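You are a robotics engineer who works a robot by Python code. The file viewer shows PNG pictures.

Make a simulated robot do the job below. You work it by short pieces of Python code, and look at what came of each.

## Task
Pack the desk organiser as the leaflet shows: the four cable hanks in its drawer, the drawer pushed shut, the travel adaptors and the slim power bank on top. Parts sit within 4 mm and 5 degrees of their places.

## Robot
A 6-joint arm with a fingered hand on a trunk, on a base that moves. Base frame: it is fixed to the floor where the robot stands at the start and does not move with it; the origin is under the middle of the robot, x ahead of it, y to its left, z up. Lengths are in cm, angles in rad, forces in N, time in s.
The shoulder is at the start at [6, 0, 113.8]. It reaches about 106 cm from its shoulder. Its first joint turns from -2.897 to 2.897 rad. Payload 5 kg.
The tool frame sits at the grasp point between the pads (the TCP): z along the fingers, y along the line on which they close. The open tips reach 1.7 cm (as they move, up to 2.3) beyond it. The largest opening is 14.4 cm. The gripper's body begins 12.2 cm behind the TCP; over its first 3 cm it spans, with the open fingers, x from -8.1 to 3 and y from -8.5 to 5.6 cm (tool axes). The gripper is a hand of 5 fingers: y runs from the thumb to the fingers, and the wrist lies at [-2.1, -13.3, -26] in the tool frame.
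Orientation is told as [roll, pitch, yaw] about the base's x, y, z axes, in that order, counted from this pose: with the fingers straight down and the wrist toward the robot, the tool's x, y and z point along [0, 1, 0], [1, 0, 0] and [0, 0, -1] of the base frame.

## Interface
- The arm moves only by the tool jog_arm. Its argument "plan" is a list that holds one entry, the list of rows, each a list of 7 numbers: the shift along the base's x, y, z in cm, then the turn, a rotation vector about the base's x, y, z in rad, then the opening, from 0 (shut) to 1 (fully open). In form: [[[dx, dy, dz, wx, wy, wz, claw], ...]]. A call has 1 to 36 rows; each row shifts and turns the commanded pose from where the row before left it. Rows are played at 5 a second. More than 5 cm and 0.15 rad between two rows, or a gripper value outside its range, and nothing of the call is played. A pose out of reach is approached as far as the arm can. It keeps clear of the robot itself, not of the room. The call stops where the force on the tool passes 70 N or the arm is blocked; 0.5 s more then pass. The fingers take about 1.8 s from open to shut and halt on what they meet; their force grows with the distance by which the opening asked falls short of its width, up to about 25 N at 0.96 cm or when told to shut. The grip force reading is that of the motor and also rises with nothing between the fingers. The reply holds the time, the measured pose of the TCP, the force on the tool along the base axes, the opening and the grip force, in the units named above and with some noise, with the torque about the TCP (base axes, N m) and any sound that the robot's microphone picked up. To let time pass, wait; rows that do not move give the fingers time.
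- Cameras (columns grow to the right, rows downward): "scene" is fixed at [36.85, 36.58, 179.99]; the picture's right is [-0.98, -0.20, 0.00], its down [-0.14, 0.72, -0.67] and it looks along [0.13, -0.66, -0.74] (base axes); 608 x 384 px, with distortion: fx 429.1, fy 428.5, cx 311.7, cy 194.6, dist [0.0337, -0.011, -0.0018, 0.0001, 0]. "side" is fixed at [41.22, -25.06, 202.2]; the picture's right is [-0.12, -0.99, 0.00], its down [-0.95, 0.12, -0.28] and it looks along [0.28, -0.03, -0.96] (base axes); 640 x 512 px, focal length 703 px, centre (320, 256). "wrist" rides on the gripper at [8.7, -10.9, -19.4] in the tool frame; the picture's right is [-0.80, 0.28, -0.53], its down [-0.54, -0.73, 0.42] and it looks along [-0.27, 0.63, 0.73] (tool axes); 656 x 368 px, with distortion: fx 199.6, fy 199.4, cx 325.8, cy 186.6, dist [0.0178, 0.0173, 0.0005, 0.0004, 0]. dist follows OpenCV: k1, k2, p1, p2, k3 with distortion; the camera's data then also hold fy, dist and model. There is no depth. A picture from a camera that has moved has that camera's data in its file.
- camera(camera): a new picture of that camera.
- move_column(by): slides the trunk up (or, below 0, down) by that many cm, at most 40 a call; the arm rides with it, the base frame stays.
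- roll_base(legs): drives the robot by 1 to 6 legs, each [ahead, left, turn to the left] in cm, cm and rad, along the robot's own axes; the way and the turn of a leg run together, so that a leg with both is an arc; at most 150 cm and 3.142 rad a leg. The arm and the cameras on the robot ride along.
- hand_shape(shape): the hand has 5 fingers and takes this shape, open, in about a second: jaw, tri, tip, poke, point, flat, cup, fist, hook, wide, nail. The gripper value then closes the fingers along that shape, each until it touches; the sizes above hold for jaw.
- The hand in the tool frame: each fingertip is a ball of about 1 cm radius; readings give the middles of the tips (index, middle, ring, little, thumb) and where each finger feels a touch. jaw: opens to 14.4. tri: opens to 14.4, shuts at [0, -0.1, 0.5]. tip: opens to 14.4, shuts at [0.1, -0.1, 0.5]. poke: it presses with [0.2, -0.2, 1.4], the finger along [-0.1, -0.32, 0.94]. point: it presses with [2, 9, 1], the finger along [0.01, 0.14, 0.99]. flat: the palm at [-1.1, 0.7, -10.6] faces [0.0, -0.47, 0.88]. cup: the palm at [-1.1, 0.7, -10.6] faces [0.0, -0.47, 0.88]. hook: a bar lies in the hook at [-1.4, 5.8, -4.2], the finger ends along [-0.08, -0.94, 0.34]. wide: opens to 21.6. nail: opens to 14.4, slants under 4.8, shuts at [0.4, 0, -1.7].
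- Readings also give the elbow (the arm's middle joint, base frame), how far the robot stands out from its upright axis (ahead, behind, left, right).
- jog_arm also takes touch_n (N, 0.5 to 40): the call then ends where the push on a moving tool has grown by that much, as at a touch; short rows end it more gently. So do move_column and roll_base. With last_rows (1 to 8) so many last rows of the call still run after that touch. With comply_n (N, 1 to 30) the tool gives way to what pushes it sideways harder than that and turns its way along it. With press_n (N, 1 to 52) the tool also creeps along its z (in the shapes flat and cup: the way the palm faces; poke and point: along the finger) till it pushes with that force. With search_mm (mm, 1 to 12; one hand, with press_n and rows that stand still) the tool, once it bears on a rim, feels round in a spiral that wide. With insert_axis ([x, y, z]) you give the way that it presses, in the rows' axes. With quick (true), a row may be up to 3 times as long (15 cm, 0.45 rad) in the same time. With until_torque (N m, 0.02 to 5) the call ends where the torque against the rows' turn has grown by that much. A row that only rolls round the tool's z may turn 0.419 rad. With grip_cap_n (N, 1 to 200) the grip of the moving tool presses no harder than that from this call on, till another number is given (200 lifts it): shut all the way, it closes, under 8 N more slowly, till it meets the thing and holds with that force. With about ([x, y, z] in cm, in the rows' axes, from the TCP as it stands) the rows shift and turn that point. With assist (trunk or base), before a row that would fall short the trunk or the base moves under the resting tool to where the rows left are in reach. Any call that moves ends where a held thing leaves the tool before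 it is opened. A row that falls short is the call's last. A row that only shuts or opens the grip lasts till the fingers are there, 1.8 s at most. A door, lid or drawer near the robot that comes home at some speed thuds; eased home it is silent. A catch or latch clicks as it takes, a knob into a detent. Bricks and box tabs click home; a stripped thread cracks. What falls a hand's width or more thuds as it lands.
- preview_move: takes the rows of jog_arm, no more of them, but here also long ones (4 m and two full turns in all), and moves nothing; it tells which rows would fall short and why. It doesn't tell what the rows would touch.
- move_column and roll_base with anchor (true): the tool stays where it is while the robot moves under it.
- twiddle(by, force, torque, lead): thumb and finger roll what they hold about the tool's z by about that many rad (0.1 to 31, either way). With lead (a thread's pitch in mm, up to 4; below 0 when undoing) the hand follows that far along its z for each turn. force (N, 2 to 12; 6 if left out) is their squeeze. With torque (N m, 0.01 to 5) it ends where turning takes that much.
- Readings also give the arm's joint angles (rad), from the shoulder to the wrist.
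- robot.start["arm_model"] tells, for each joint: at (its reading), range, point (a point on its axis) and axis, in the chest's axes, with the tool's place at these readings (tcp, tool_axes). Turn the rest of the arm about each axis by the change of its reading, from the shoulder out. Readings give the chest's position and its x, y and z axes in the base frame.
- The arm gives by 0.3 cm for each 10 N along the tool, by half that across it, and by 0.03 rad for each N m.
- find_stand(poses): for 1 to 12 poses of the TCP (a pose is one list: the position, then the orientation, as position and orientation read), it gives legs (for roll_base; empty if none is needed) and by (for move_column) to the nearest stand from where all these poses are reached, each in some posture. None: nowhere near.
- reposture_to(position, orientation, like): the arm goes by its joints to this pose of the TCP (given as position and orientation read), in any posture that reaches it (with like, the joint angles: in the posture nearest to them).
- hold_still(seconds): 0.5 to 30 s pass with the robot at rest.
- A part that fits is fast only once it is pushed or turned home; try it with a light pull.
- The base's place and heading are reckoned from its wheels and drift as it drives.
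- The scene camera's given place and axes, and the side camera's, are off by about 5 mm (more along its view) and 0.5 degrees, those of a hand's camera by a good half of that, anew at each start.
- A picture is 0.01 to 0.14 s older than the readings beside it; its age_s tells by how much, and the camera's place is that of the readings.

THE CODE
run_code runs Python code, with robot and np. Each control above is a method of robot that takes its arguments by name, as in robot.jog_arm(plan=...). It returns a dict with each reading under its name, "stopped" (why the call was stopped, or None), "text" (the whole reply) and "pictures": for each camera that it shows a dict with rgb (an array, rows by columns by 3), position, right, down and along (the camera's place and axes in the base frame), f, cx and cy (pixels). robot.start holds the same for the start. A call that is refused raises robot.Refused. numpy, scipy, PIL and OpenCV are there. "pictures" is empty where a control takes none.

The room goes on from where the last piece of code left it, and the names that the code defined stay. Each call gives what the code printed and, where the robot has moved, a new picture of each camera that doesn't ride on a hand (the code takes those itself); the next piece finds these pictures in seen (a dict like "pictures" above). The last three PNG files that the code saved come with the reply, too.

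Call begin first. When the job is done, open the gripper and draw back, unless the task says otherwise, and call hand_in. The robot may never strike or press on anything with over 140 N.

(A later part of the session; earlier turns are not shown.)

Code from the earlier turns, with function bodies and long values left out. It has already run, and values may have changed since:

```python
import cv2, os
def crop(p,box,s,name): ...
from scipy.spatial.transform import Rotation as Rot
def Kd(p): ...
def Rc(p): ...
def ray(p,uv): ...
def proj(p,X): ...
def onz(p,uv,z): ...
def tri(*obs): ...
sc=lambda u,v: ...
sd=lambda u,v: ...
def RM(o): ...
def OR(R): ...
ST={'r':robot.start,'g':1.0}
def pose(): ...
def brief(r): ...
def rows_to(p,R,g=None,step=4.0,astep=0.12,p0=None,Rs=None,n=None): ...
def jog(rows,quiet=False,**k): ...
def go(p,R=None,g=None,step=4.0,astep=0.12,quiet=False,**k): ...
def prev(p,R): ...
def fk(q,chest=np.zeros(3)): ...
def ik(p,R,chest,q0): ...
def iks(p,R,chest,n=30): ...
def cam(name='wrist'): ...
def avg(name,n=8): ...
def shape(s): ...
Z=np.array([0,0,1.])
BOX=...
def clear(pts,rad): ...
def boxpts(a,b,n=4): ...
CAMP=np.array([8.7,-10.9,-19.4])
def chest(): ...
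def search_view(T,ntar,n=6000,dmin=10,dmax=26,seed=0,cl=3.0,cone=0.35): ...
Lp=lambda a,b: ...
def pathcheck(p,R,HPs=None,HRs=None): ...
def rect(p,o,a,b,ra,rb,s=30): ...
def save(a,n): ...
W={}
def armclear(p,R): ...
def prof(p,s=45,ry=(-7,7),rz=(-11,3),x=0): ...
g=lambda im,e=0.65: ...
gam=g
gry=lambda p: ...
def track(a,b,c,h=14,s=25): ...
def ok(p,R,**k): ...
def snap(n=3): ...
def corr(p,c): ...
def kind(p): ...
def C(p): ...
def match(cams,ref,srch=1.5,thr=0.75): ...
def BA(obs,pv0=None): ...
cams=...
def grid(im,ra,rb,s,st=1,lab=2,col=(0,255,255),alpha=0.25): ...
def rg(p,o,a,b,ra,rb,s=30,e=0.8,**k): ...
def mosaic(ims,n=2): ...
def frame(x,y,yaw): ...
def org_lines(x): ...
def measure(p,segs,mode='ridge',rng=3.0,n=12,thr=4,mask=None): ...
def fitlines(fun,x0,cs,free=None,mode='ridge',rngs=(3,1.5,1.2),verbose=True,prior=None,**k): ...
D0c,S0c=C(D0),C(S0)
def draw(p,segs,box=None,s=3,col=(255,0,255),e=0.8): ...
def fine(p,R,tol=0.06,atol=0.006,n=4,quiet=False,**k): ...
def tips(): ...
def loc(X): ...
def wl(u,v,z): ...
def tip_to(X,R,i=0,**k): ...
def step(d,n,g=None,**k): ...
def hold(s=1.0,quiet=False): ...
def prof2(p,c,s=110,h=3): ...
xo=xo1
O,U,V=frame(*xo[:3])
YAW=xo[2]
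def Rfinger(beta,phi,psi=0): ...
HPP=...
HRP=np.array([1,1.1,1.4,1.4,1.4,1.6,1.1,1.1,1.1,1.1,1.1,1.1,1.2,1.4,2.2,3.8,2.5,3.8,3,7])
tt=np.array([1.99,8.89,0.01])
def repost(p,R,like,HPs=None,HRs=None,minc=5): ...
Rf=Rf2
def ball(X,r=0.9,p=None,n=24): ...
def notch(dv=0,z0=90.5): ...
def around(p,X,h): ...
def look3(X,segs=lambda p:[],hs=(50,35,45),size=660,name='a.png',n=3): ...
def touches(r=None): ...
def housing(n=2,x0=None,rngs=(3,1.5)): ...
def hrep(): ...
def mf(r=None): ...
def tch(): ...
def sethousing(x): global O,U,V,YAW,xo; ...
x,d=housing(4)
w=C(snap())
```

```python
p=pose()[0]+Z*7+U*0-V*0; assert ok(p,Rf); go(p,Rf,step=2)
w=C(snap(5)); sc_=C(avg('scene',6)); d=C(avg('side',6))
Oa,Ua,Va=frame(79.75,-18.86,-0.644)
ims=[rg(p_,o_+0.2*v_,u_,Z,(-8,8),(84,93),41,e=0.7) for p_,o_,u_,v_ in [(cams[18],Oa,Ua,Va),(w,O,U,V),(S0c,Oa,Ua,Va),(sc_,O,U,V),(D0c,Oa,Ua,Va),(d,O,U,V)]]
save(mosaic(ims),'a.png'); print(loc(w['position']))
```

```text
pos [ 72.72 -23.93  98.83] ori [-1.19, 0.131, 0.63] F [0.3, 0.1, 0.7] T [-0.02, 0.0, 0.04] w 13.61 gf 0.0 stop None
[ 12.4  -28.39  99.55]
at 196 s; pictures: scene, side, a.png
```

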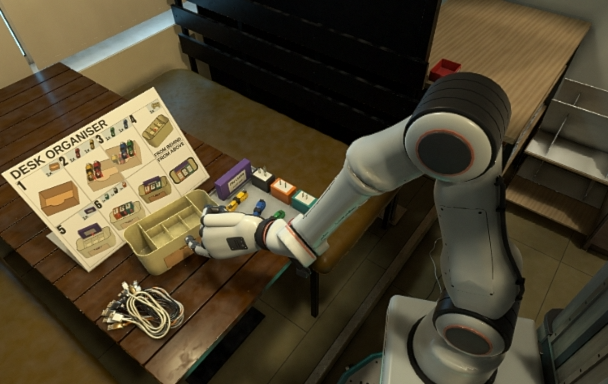

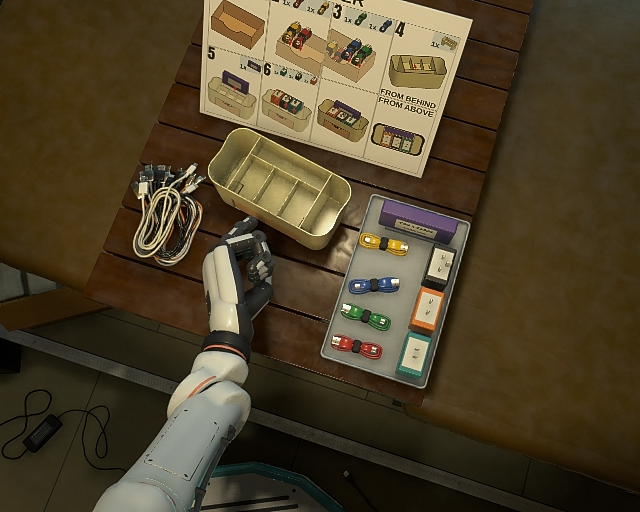

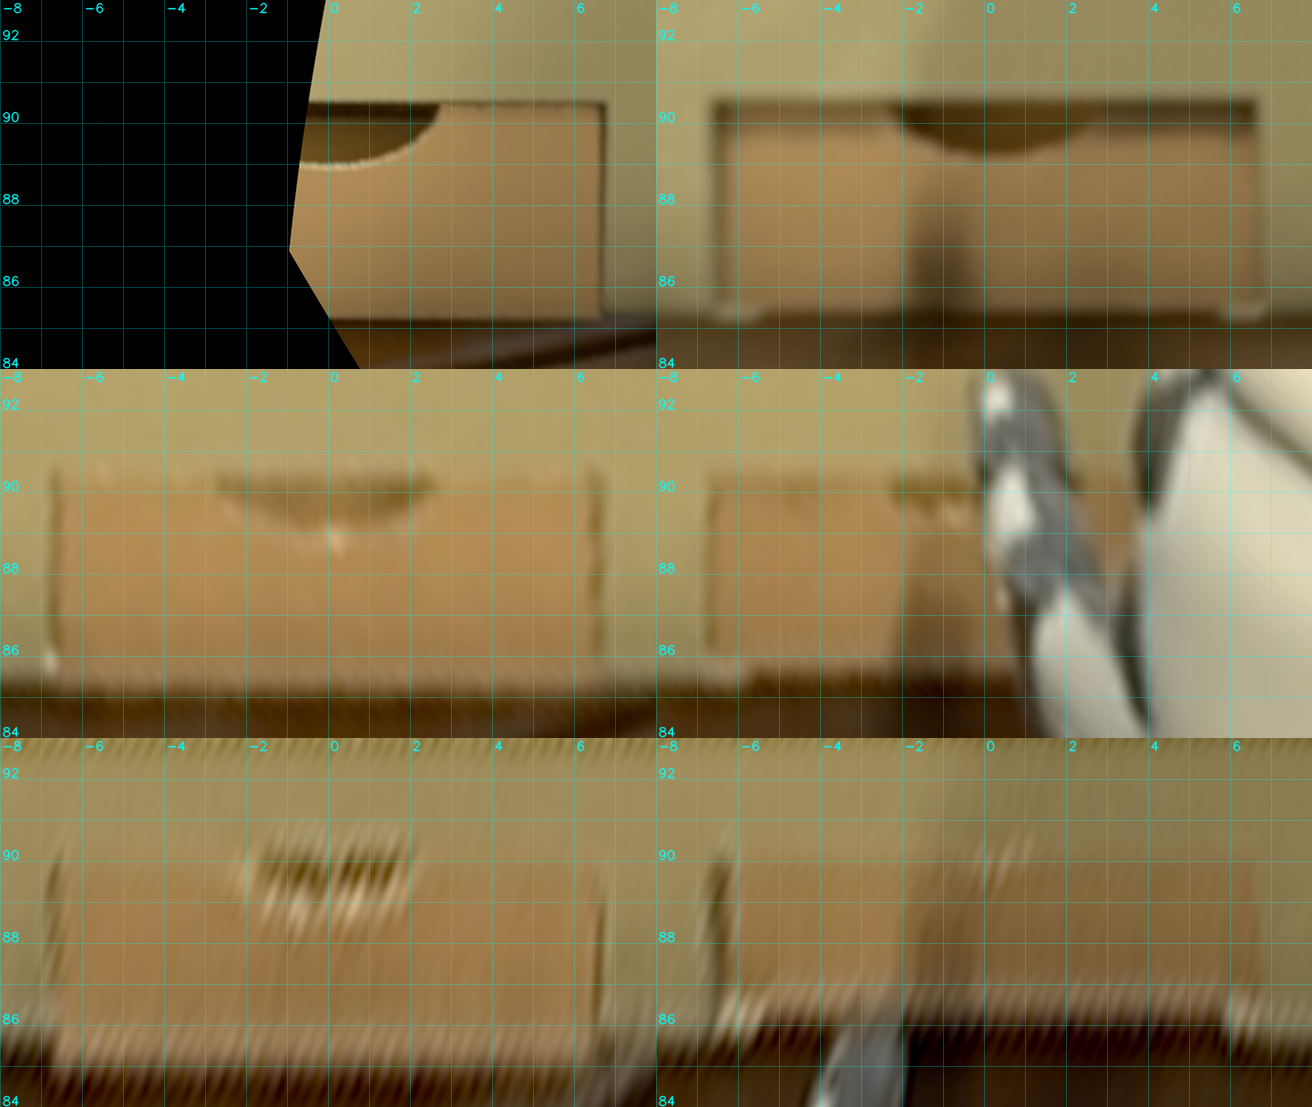

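```python
Rk=RM([0,0,YAW])
pg=wl(-0.8,5.47,92.4)
piv=wl(0,0.3,85.2)
def tilted(a,h,p=pg,R=None,dv=0):
    Q=Rot.from_rotvec(U*a).as_matrix()   # +a about U tips the top toward the robot
    return piv+Q@(p-piv)+Z*h+V*dv, Q@(Rk if R is None else R)
print((Rot.from_rotvec(U*0.5).apply(Z))@V)
for q0 in [[0.2,0.3,0,2.0,-1.5,0.5,1.7],[0.4,0.3,0,2.0,-0.3,0.5,0.1],[0.4,0.3,0,2.0,1.5,-0.5,-1.5]]:
    q=np.array(q0);print()
    for p,R in [(pg+Z*12,Rk),(pg+Z*6,Rk)]+[tilted(a,1) for a in [0,0.2,0.4,0.6,0.75]]:
        q,e=ik(p,R,chest(),q); print(p,q,round(e,2))
HPJ=np.array([[0.9,8.2,0.5],[-1.6,8.2,.6],[-3.9,8.3,0],[-6.1,8,-2.7],[0,-8.3,.3],[0.9,8,-5],[-1.6,8,-5],[-3.9,8,-5],[1.2,5.3,-11],[-6.5,4,-11],[0,-7,-4],[0.5,-5,-9],[-2,-4,-18],[-2,-7,-20],CAMP,[-2.1,-13.3,-26]]);HRJ=np.array([1.1]*8+[1.5,1.6,1.3,2,3.8,3.8,3,7])
print(clear(HPJ@Rk.T+pg,HRJ))
```

```text
-0.479425538604203

[ 86.55 -22.85 104.4 ] [ 0.24  0.45  0.    1.55 -0.61  0.67  0.52] 0.0
[ 86.55 -22.85  98.4 ] [ 0.24  0.52  0.    1.61 -0.68  0.54  0.67] 0.0
[ 86.55 -22.85  93.4 ] [ 0.24  0.58  0.    1.63 -0.77  0.45  0.83] 0.0
[ 85.32 -21.94  94.28] [ 0.19  0.49  0.    1.86 -1.68  0.38  1.79] 0.0
[ 83.97 -20.94  94.84] [ 0.14  0.45  0.    2.05 -2.36  0.62  2.39] 0.0
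[ 82.55 -19.9   95.06] [ 0.08  0.48  0.    2.18 -2.68  0.99  2.54] 0.0
[ 81.49 -19.11  94.99] [ 0.04  0.54  0.    2.24 -2.84  1.3   2.56] 0.0

[ 86.55 -22.85 104.4 ] [ 0.24  0.45  0.    1.55 -0.61  0.67  0.52] 0.0
[ 86.55 -22.85  98.4 ] [ 0.24  0.52  0.    1.61 -0.68  0.54  0.67] 0.0
[ 86.55 -22.85  93.4 ] [ 0.24  0.58  0.    1.63 -0.77  0.45  0.83] 0.0
[ 85.32 -21.94  94.28] [ 0.19  0.49  0.    1.86 -1.68  0.38  1.79] 0.0
[ 83.97 -20.94  94.84] [ 0.14  0.45  0.    2.05 -2.36  0.62  2.39] 0.0
[ 82.55 -19.9   95.06] [ 0.08  0.48  0.    2.18 -2.68  0.99  2.54] 0.0
[ 81.49 -19.11  94.99] [ 0.04  0.54  0.    2.24 -2.84  1.3   2.56] 0.0

[ 86.55 -22.85 104.4 ] [ 0.24  0.45  0.    1.55  2.86 -0.67 -2.26] 0.12
[ 86.55 -22.85  98.4 ] [ 0.24  0.52  0.    1.61  2.74 -0.54 -2.19] 0.0
[ 86.55 -22.85  93.4 ] [ 0.24  0.58  0.    1.63  2.6  -0.45 -2.09] 0.0
[ 85.32 -21.94  94.28] [ 0.19  0.49  0.    1.86  1.66 -0.38 -1.16] 0.0
[ 83.97 -20.94  94.84] [ 0.14  0.45  0.    2.05  1.1  -0.62 -0.44] 0.0
[ 82.55 -19.9   95.06] [ 0.08  0.48  0.    2.18  0.99 -0.99 -0.07] 0.0
[ 81.49 -19.11  94.99] [ 0.04  0.54  0.    2.24  1.03 -1.3   0.14] 0.0
[ 0.85  3.96  5.7  21.27 10.04  9.51  7.02]
at 196 s; pictures: none, as the robot has not moved
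```

```python
p=pose()[0]+Z*12; assert ok(p,Rf); go(p,Rf,step=3)
repost(wl(0,-3,114),Rk,[0.24,0.2,0,1.8,-0.5,0.7,0.4])
shape('jaw'); hold(1.5)
p=pg+Z*9; assert ok(p,Rk); print(pathcheck(p,Rk,HPJ,HRJ)); go(p,Rk,step=2.5,g=0.95); fine(p,Rk,tol=0.15)
print(loc(tips()))
r=go(pg,Rk,step=1.0,touch_n=6); fine(pg,Rk,tol=0.12); print(loc(tips()),tch(),hrep())
ps=look3(wl(0,5,92),hs=(110,70,90))
```

```text
pos [ 72.75 -24.1  110.82] ori [-1.191, 0.133, 0.634] F [-0.3, 0.5, -1.6] T [-0.03, -0.02, -0.02] w 13.61 gf 0.0 stop None
joint path clearance 13.6 [ 0.19  0.16  0.    1.71 -0.62  0.84  0.45]
pos [ 79.3  -18.41 114.03] ori [0.003, 0.004, -0.637] F [0.5, 0.7, -0.5] T [0.0, -0.02, 0.05] w 13.61 gf 0.1 stop None
[0.192, 0.159, 0.0, 1.703, -0.618, 0.84, 0.452]
pos [ 79.3  -18.41 114.03] ori [0.001, 0.002, -0.635] F [1.0, 0.9, 0.5] T [0.01, 0.02, 0.01] w 13.78 gf 0.1 stop None
[ 5.47  8.35 14.7  23.78 14.2  15.68 12.49]
pos [ 86.49 -23.05 101.35] ori [-0.001, 0.002, -0.631] F [0.2, 0.7, 0.7] T [0.0, -0.03, 0.03] w 13.73 gf 0.0 stop None
pos [ 86.5  -22.84 101.47] ori [-0.001, 0.0, -0.634] F [0.3, 0.3, -0.6] T [0.02, -0.01, 0.03] w 13.73 gf 0.1 stop None
   err [-0.05  0.01  0.07] [-0.001, 0.001, 0.001] it 3
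[[ -1.56  12.94 100.8 ]
 [  0.72  13.41 100.81]
 [  3.04  13.31 101.48]
 [  5.32  13.18 103.99]
 [ -0.75  -2.56 101.08]]
pos [ 86.65 -22.84  92.25] ori [-0.001, 0.0, -0.634] F [0.3, -1.0, -0.7] T [0.0, 0.02, -0.01] w 13.67 gf 0.0 stop None
pos [ 86.59 -22.87  92.32] ori [-0.001, 0.0, -0.634] F [-0.3, 0.1, 0.1] T [-0.02, -0.01, 0.01] w 13.54 gf 0.0 stop None
   err [ 0.04 -0.02 -0.08] [-0.001, 0.001, 0.001] it 2
[[-1.72 13.34 91.83]
 [ 0.69 13.5  91.66]
 [ 3.01 13.4  92.33]
 [ 5.29 13.27 94.84]
 [-0.78 -2.47 91.93]] None housing du 0.05 dv -0.09 dyaw 0.004
at 214 s; pictures: scene, side, a.png
```

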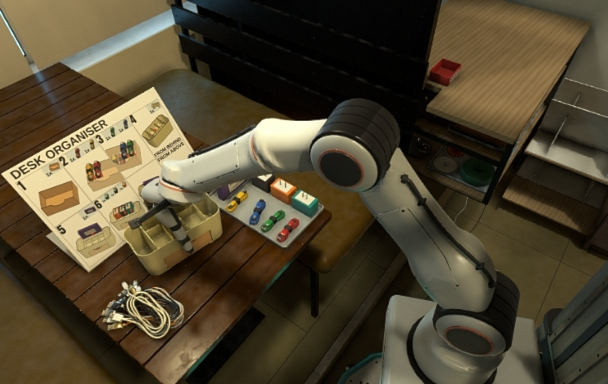

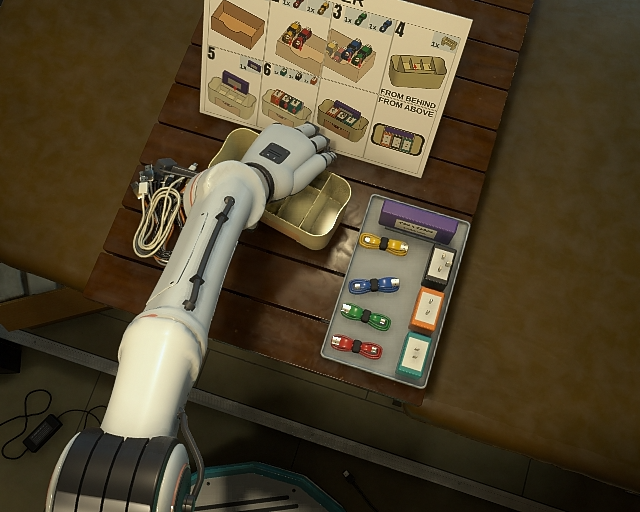

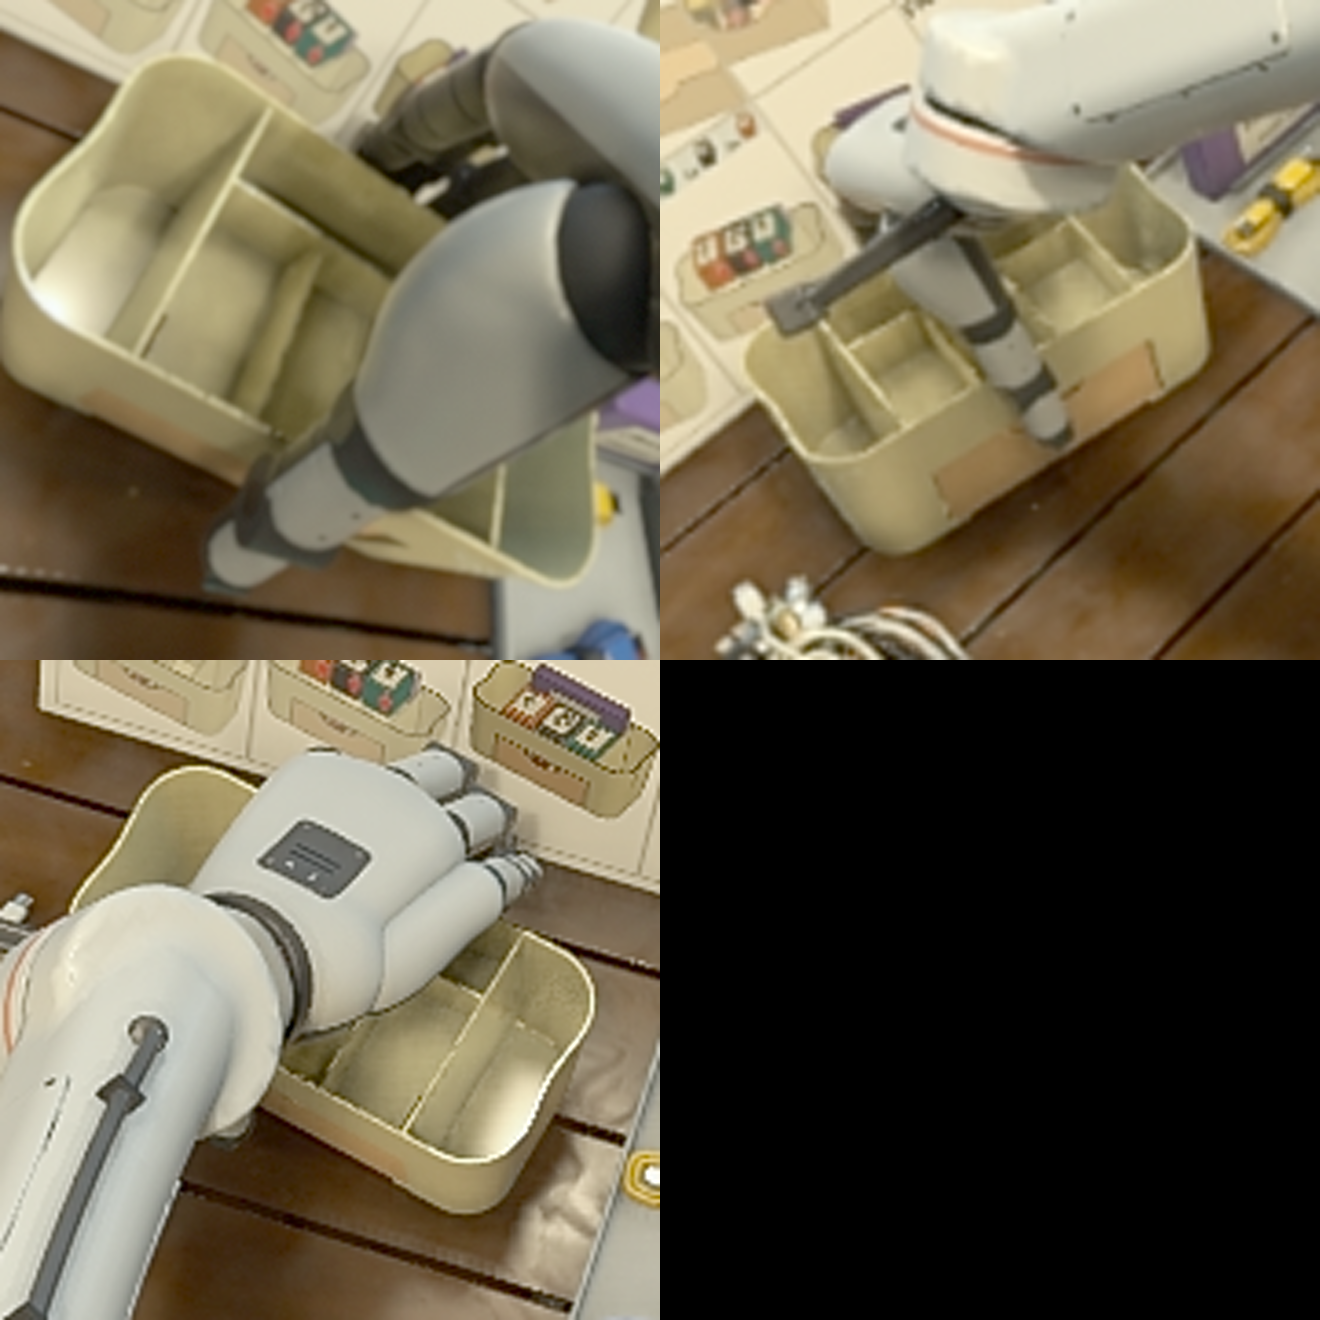

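```python
r=jog([[0,0,0,0,0,0,0.84]],grip_cap_n=7); r=jog([[0,0,0,0,0,0,0.6]]*3); r=hold(1.0)
print(loc(tips()),tch(),mf(),hrep())
ps=look3(wl(0,5,92),hs=(110,70,90))
```

```text
pos [ 86.59 -22.89  92.34] ori [-0.001, 0.0, -0.634] F [-0.2, 0.3, 0.0] T [0.01, 0.03, 0.0] w 12.14 gf 0.0 stop None
pos [ 86.59 -22.9   92.31] ori [-0.002, 0.0, -0.634] F [-0.4, 0.3, -0.8] T [-0.07, 0.03, 0.03] w 10.38 gf 7.0 stop None
pos [ 86.59 -22.89  92.31] ori [-0.002, 0.0, -0.634] F [-0.3, -0.2, -0.7] T [-0.02, 0.02, 0.02] w 10.36 gf 6.7 stop None
[[-1.58 11.66 91.73]
 [ 0.83 11.61 91.63]
 [ 3.12 11.57 92.31]
 [ 5.32 11.81 94.15]
 [-0.9  -0.92 91.84]] touch: [[0.82, 5.31, 0.45], [-1.55, 5.22, 0.53], [-3.92, 5.12, -0.04], [-6.06, 5.35, -2.55], [0.08, -5.56, 0.36]] [-0.19  0.49 -0.09] housing du -0.06 dv -0.12 dyaw -0.017
at 218 s; pictures: scene, side, a.png
```

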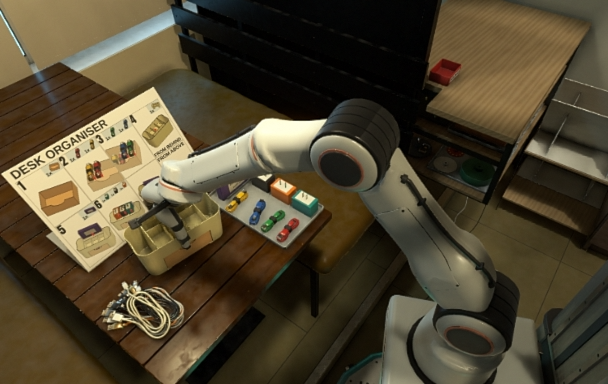

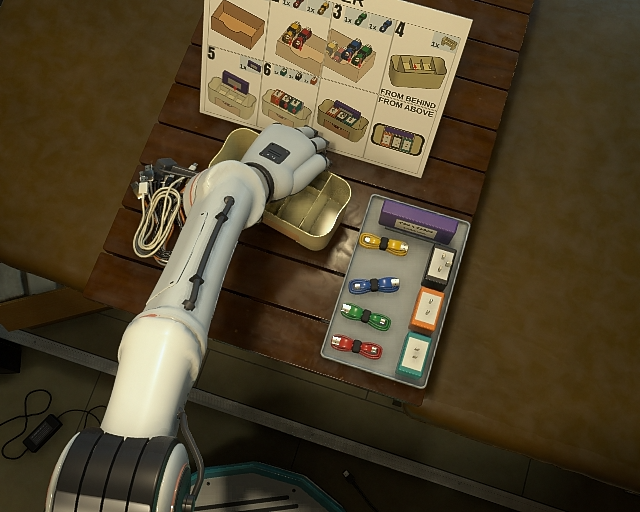

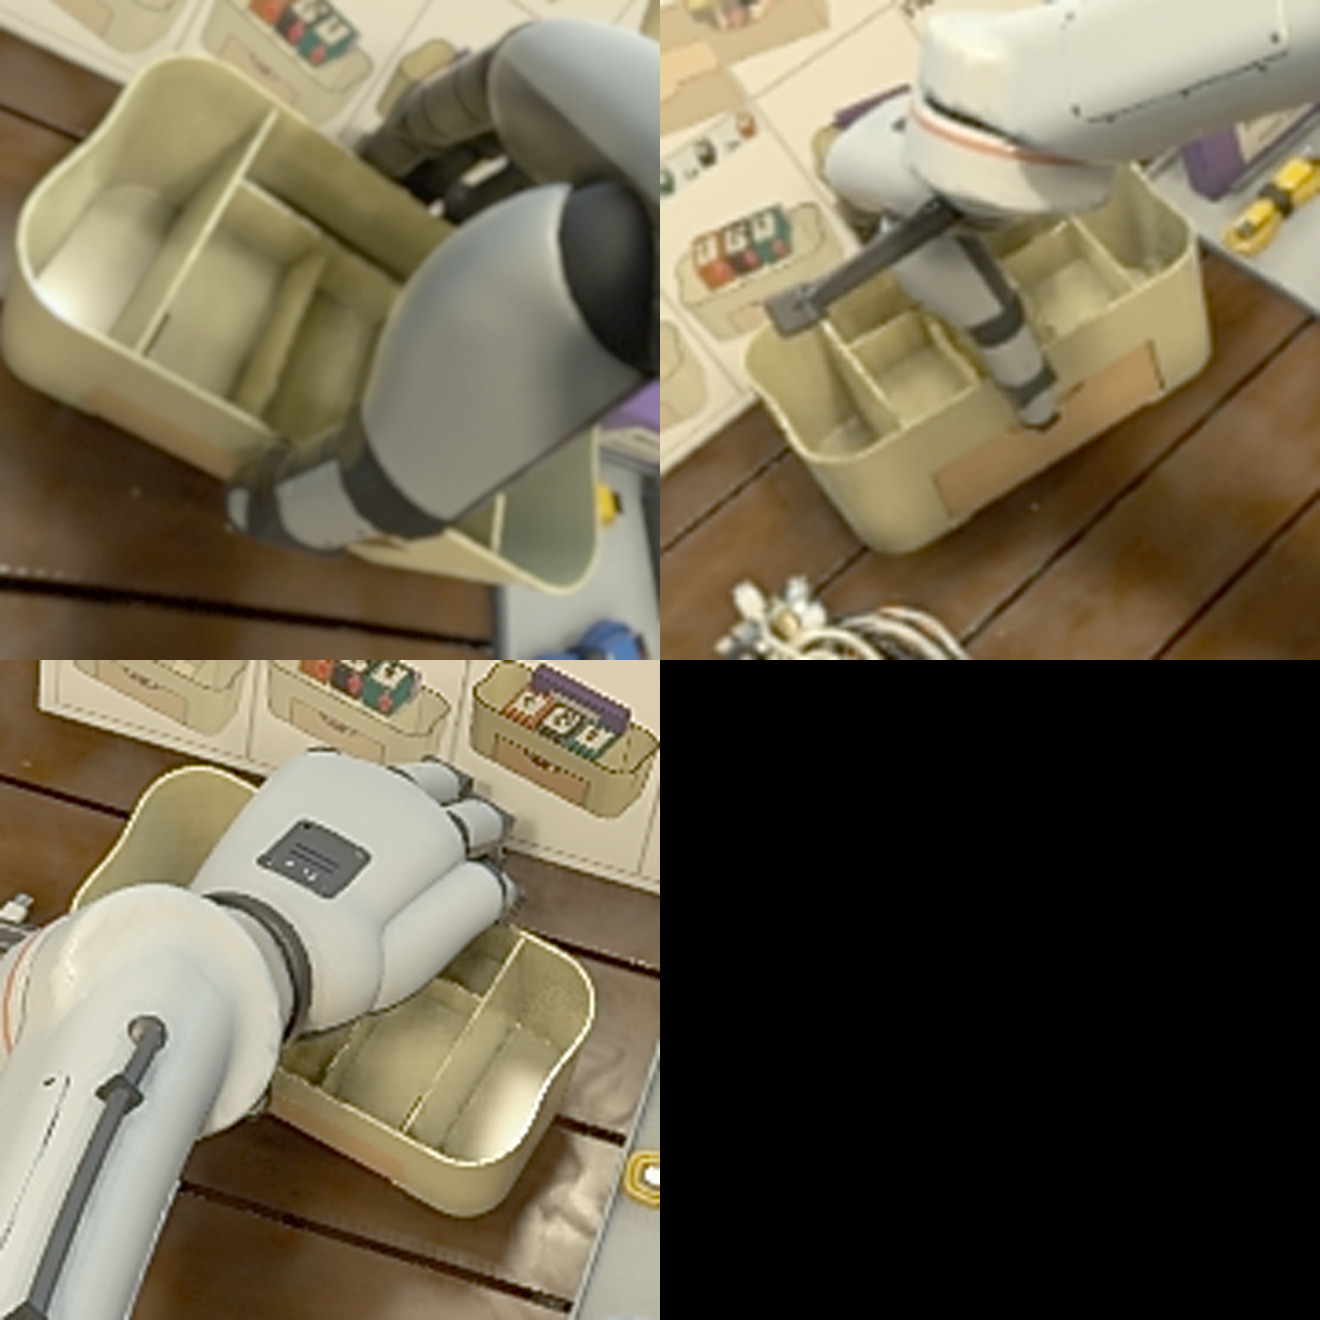

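```python
pg0,Rg0=pose()
def tilt_to(a,h,dv=0,**k):
    p,R=tilted(a,h,pg0,Rg0,dv); r=go(p,R,step=0.4,astep=0.025,quiet=True,**k); hold(0.7,True)
    pp,RR=pose(); Q=RR@Rg0.T; e=pp+Q@(piv-pg0)
    print('tilt',round(Rot.from_matrix(Q).as_rotvec()@U,3),'edge',loc(e),'F',mf(),'gf',ST['r']['grip_force'],r['stopped'],[l for l in touches(r) if 'mean' not in l and 'touch' not in l])
ims=[]
for a in [0,0.12,0.24,0.32,0.4]:
    tilt_to(a,0.6); s=cam('scene'); ims.append(cv2.resize(gam(s['rgb'][190:300,110:250]),None,fx=4.6,fy=4.6,interpolation=cv2.INTER_CUBIC))
save(mosaic(ims[1:]),'a.png')
```

```text
tilt 0.001 edge [ 0.01  0.37 85.78] F [ 0.37  0.05 -1.9 ] gf 7.0 None []
tilt 0.12 edge [-0.11  0.19 85.89] F [-0.04 -0.24 -1.99] gf 7.1 None []
tilt 0.245 edge [-0.    0.47 85.81] F [ 0.33  0.39 -1.74] gf 7.2 None []
tilt 0.318 edge [ 0.02  0.29 85.8 ] F [ 0.06  0.1  -1.7 ] gf 6.9 None []
tilt 0.4 edge [-0.06  0.44 85.75] F [-0.05 -0.27 -2.03] gf 7.1 None []
at 228 s; pictures: scene, side, a.png
```

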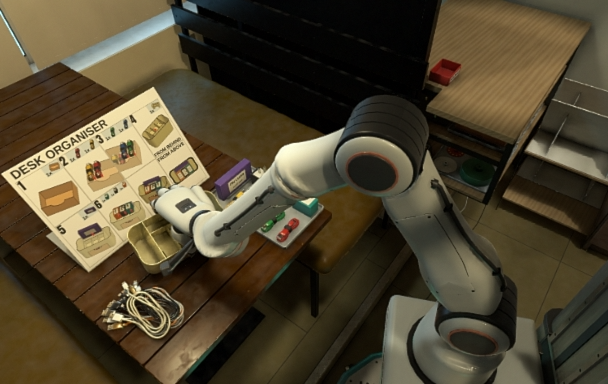

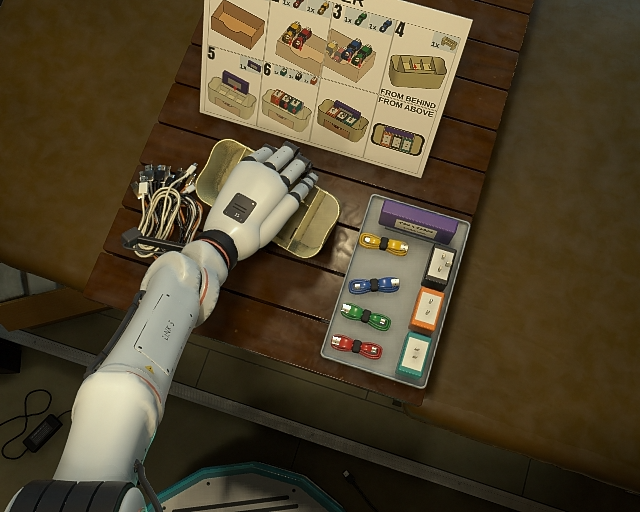

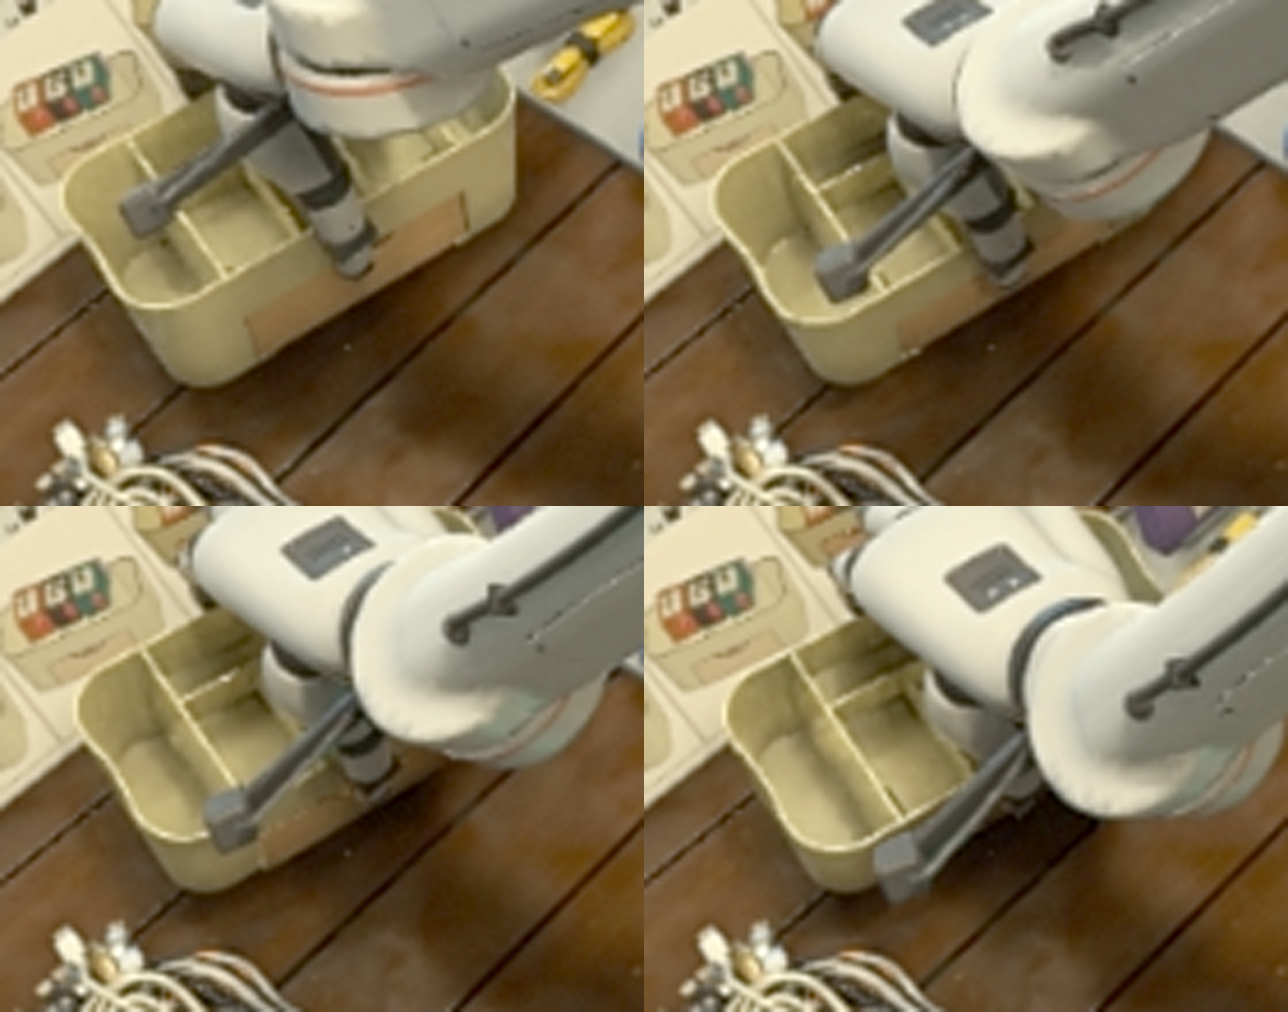

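```python
def wcrop(box=(150,130,370,330),s=3):
    w=cam(); return cv2.resize(gam(w['rgb'][box[1]:box[3],box[0]:box[2]],0.65),None,fx=s,fy=s,interpolation=cv2.INTER_CUBIC)
ims=[wcrop()]
hold(2); ims.append(wcrop())
tilt_to(0.48,0.6); ims.append(wcrop())
tilt_to(0.54,0.6); ims.append(wcrop())
save(mosaic(ims),'a.png')
```

```text
pos [ 84.14 -21.05  94.35] ori [0.002, -0.399, -0.641] F [0.2, 1.1, -1.5] T [0.04, 0.01, 0.01] w 10.6 gf 7.5 stop None
tilt 0.479 edge [ 0.05  0.1  85.85] F [ 0.07  0.19 -1.94] gf 6.5 None []
tilt 0.536 edge [ 0.01  0.37 85.77] F [-0.22 -0.02 -1.91] gf 7.2 None []
at 234 s; pictures: scene, side, a.png
```

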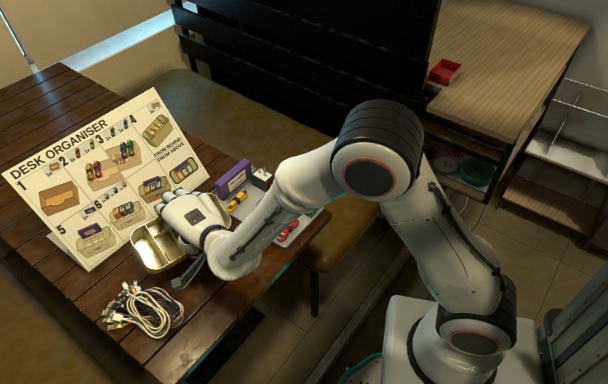

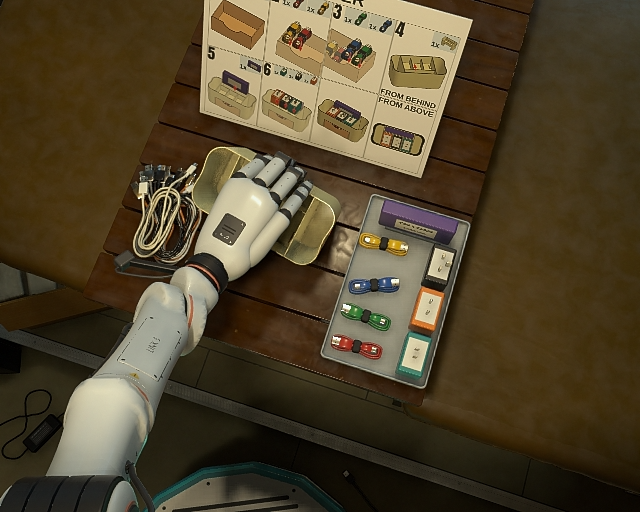

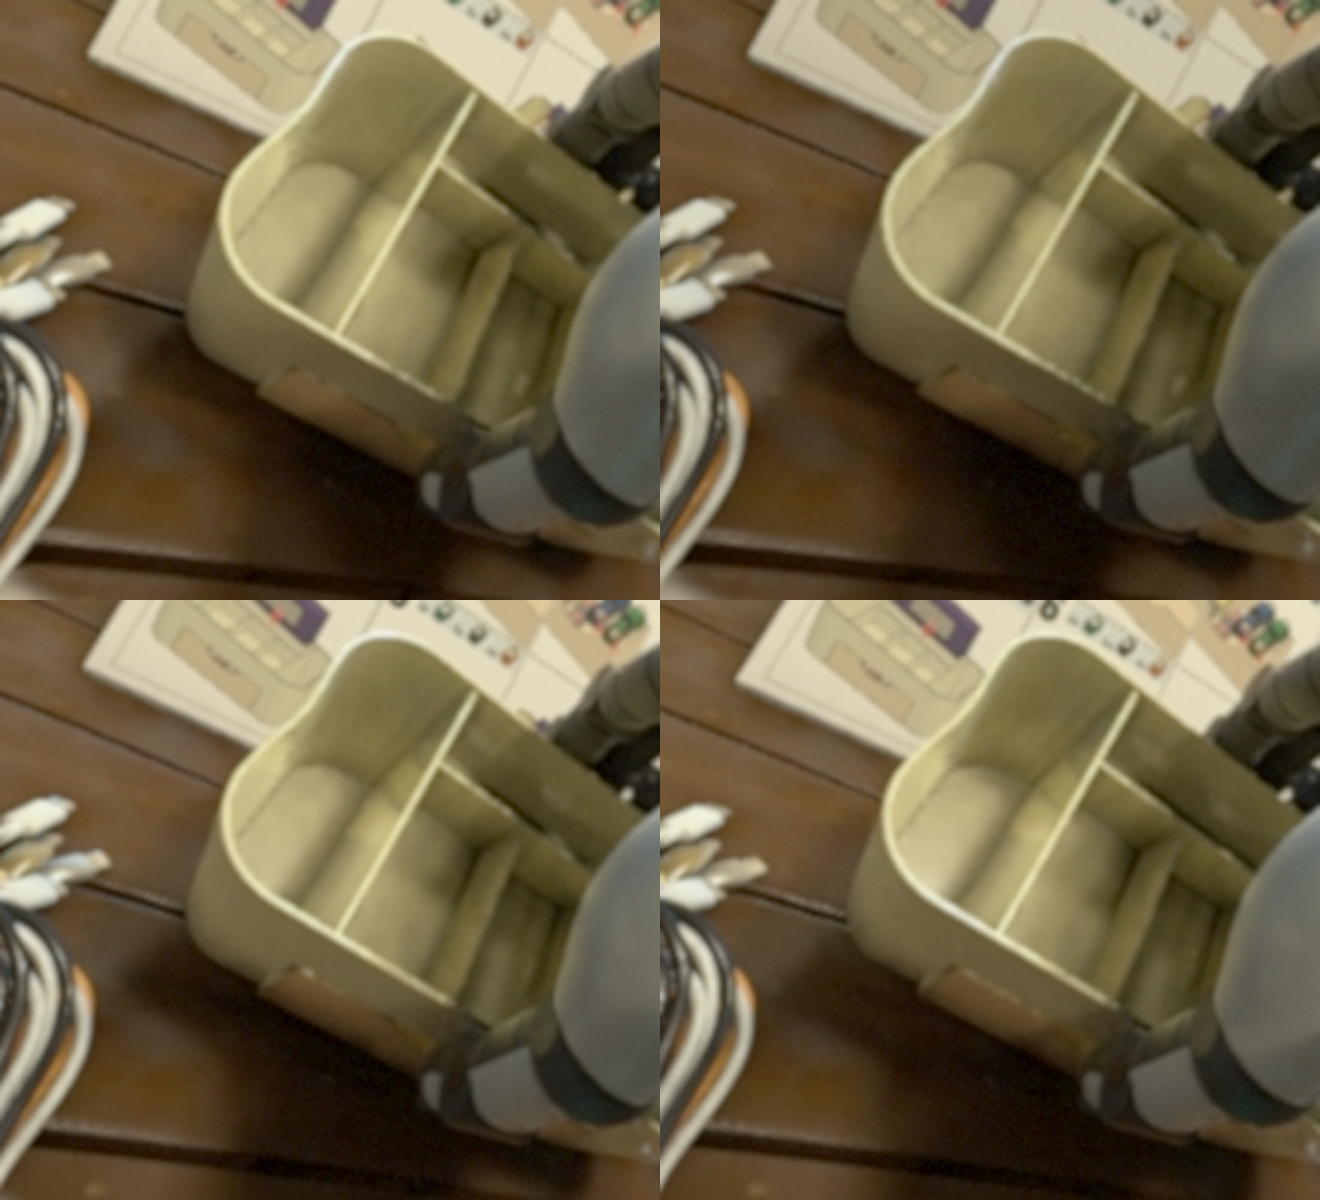

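```python
w=C(snap(5)); print(tch(),ST['r']['fingertips'])
def rigid(p,Q,t):
    q=dict(p); q['position']=Q@p['position']+t
    for k in ['right','down','along']: q[k]=Q@p[k]
    return q
pp,RR=pose(); Q=Rg0@RR.T; w0=rigid(w,Q,pg0-Q@pp)   # camera expressed in the untilted housing frame
xh=fitlines(org_lines,xo,[w0],free=[0,1,2,3],rngs=(3,2,1.5),prior=[.3,.3,.02,.2]+[1]*6); print(loc([xh[0],xh[1],0]))
oh,uh,vh=frame(*xh[:3])
def dfront(dv,o=oh,u=uh,v=vh):
    P_=[o+a*u+(dv+0.05+(90.5-z)*0.03)*v+z*Z for a,z in [(-6.55,90.45),(6.55,90.45),(6.55,85.3),(-6.55,85.3),(-6.55,90.45)]]; return list(zip(P_[:-1],P_[1:]))
box=(215,220,355,330)
save(mosaic([draw(w0,(dfront(dv) if dv is not None else [])+org_lines(xh),box,4.7,e=0.55) for dv in [None,0,-0.5,-1.2]]),'a.png')
```

```text
touch: [[0.82, 5.29, 0.58], [-1.62, 5.29, 0.49], [-3.9, 5.29, 0.1], [-5.92, 5.33, -2.21], [-0.03, -5.47, 0.38]] [[0.79, 6.14, 0.58], [-1.55, 6.26, 0.58], [-3.97, 6.15, 0.1], [-5.99, 6.31, -1.81], [0.02, -6.4, 0.5]]
fit [81.528, -20.277, -0.654, 95.027, 6.8, 10.942, 7.435, 94.004, 2.266, 93.657] [(20, 0.09)]
[ 0.11 -0.1   0.  ]
at 235 s; pictures: scene, side, a.png
```

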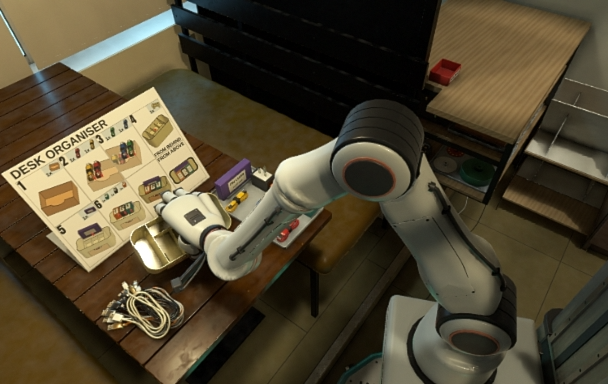

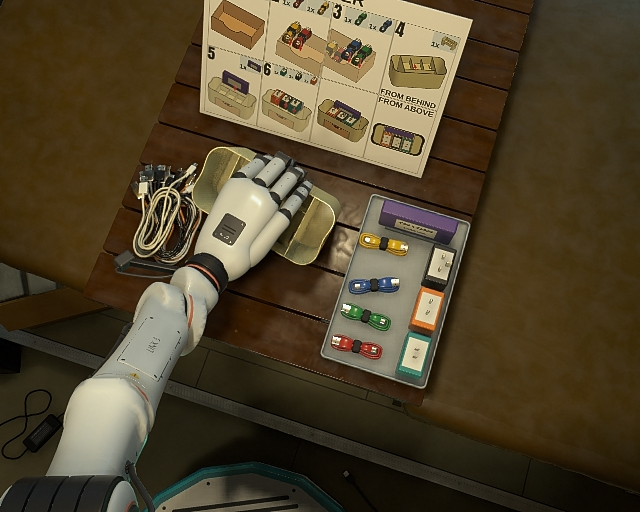

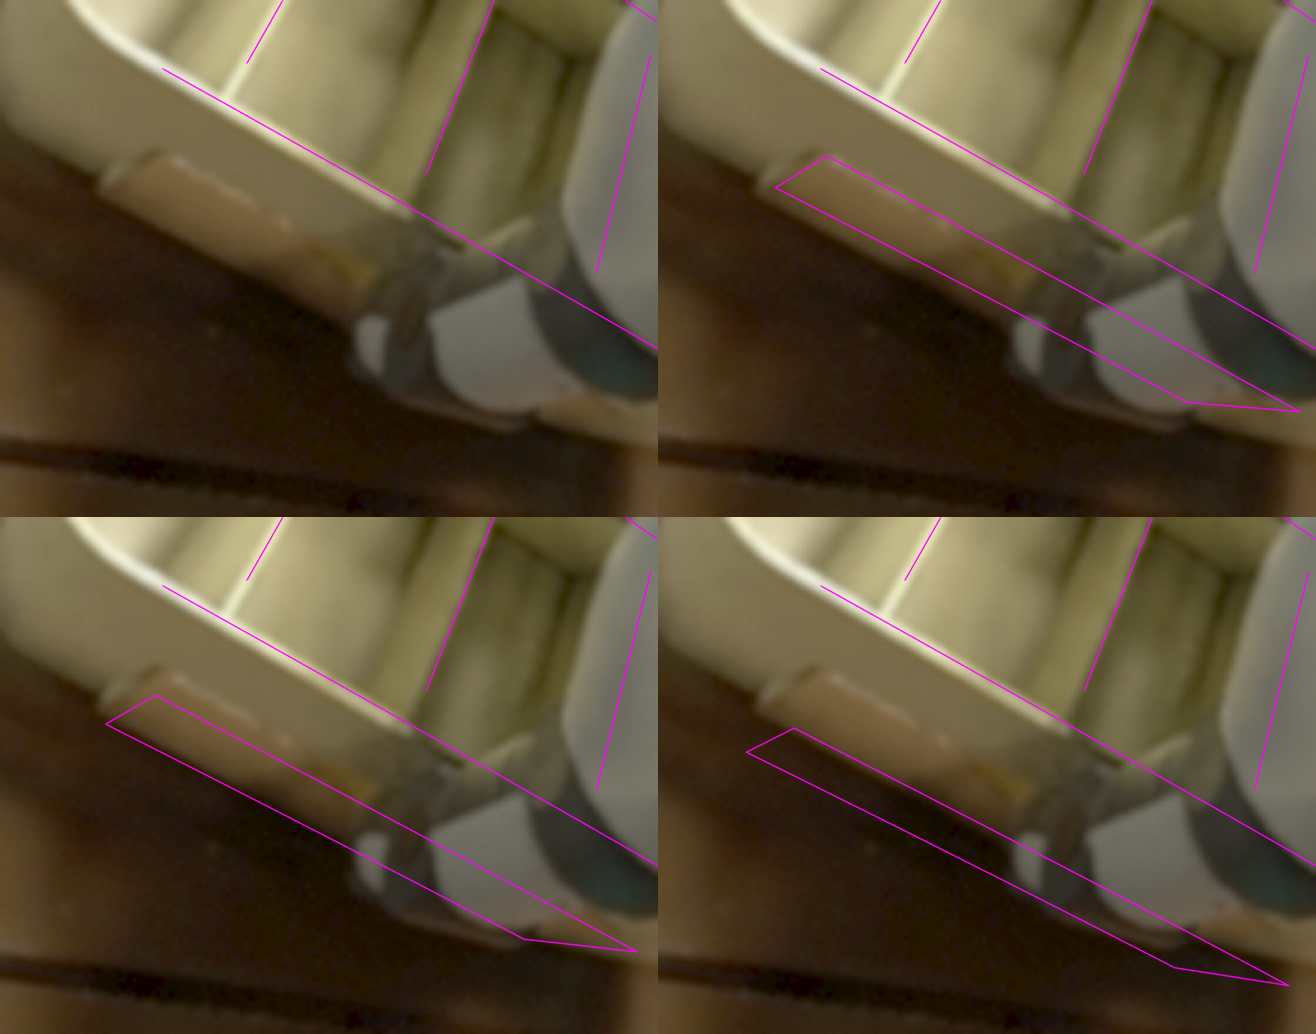

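```python
ims=[]
for a in [0.6,0.66,0.72]:
    p,R=tilted(a,0.6,pg0,Rg0)
    if not ok(p,R): break
    tilt_to(a,0.6); hold(1,True); ims.append(wcrop((215,220,355,330),4.7))
hold(4); ims.append(wcrop((215,220,355,330),4.7)); print(mf(),ST['r']['joint angles'])
save(mosaic(ims),'a.png')
```

```text
tilt 0.6 edge [-0.17  0.28 85.7 ] F [-0.13 -0.04 -2.15] gf 6.7 None []
tilt 0.662 edge [ 0.18  0.46 85.76] F [ 0.21 -0.2  -2.21] gf 7.2 None []
tilt 0.718 edge [-0.06  0.18 85.91] F [-0.33  0.14 -2.15] gf 7.0 None []
pos [ 81.68 -19.23  94.71] ori [0.006, -0.717, -0.64] F [0.0, 0.2, -1.3] T [0.0, -0.04, 0.03] w 10.48 gf 6.8 stop None
[-0.07  0.09 -1.85] [0.052, 0.534, 0.0, 2.225, -2.815, 1.237, 2.567]
at 247 s; pictures: scene, side, a.png
```

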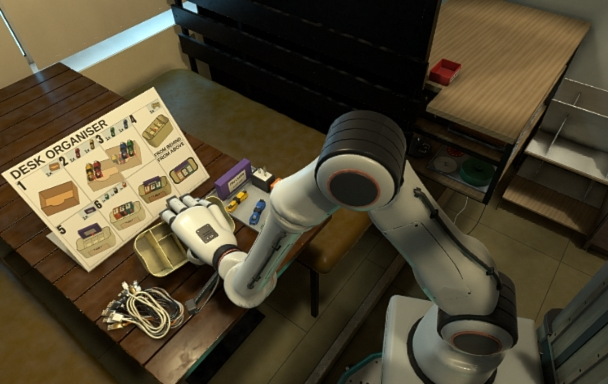

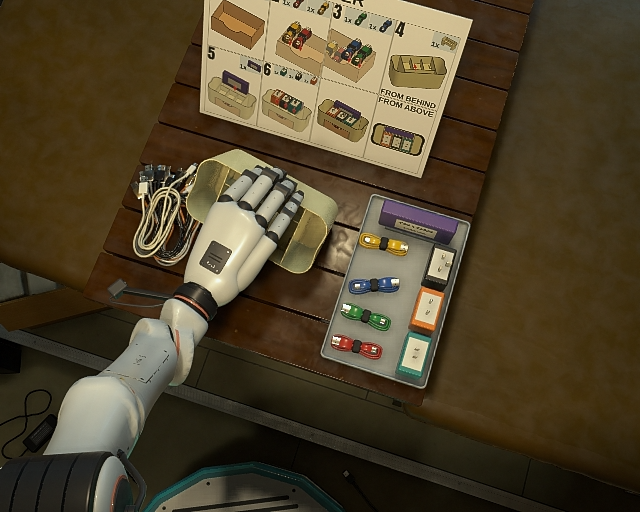

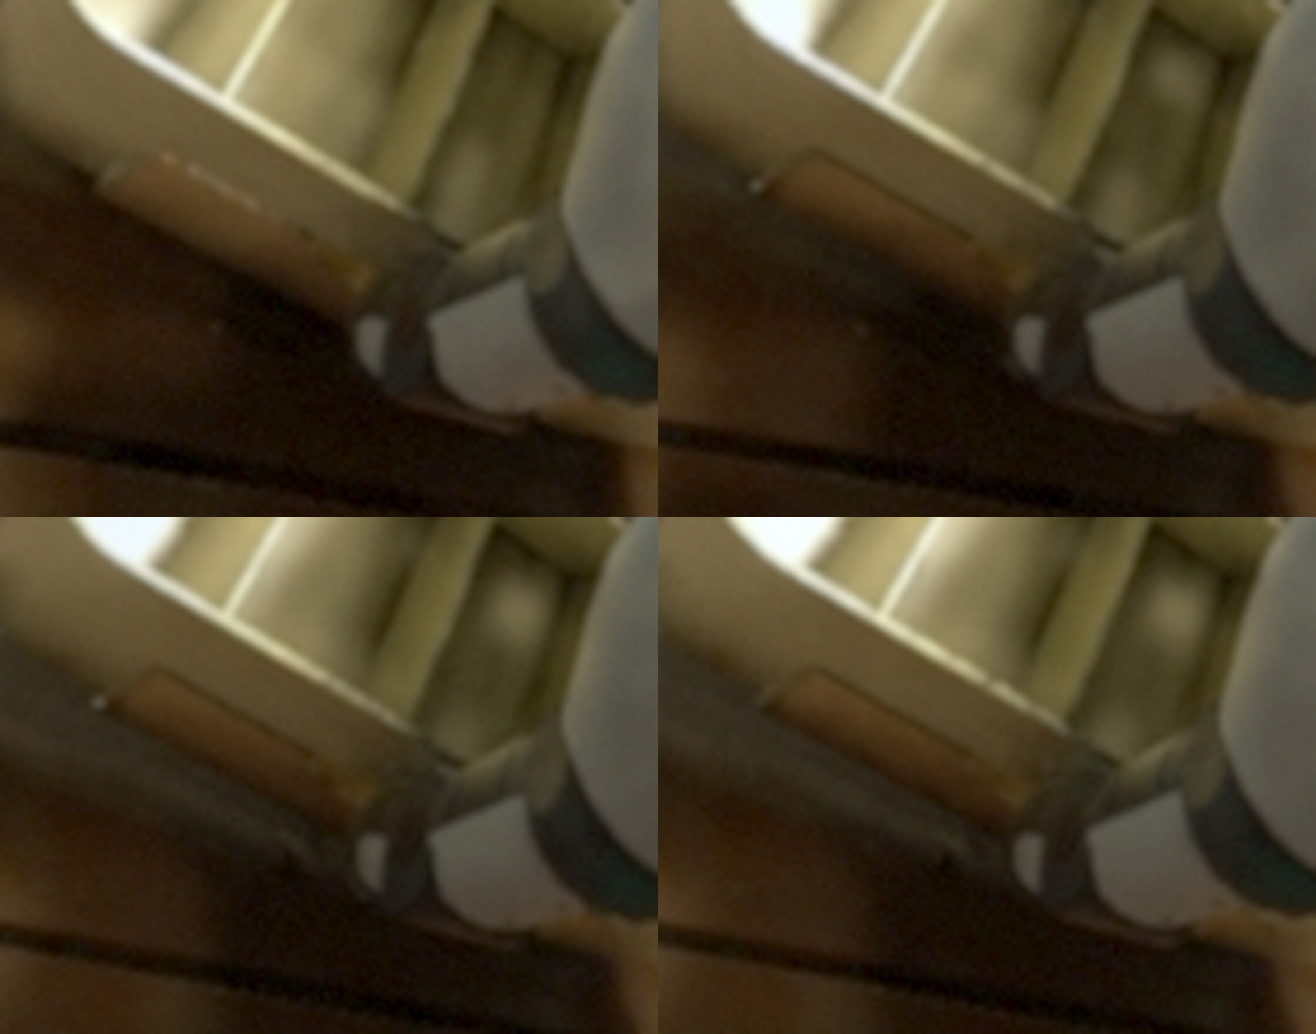

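```python
tilt_to(0.68,0.8)
g_=ST['g']
rows=([[*(V*2.5),0,0,0,g_],[*(-V*2.5),0,0,0,g_]]*2)+[[0,0,0,0,0,0,g_]]*2
print(robot.preview_move(plan=[rows])['text'].split('\n')[0])
r=jog(rows); print(touches(r)); hold(1); print(mf())
save(mosaic([wcrop((215,220,355,330),4.7)]),'a.png')
```

```text
tilt 0.685 edge [-0.19  0.28 86.06] F [ 0.13  0.07 -1.85] gf 6.7 None []
every row is in reach
pos [ 81.96 -19.61  94.89] ori [0.001, -0.688, -0.635] F [0.4, -0.4, -1.6] T [0.02, 0.0, 0.0] w 10.47 gf 8.0 stop None
['mean force: [-0.52, 0.65, -1.59]', 'touch: [[0.84, 5.32, 0.54], [-1.63, 5.22, 0.52], [-3.92, 5.23, -0.01], [-6.03, 5.28, -2.11], [0.06, -5.43, 0.4]]']
pos [ 81.97 -19.61  94.88] ori [-0.001, -0.683, -0.633] F [0.1, 0.7, -2.3] T [0.06, 0.06, 0.04] w 10.47 gf 6.8 stop None
[-0.13 -0.01 -1.98]
at 251 s; pictures: scene, side, a.png
```

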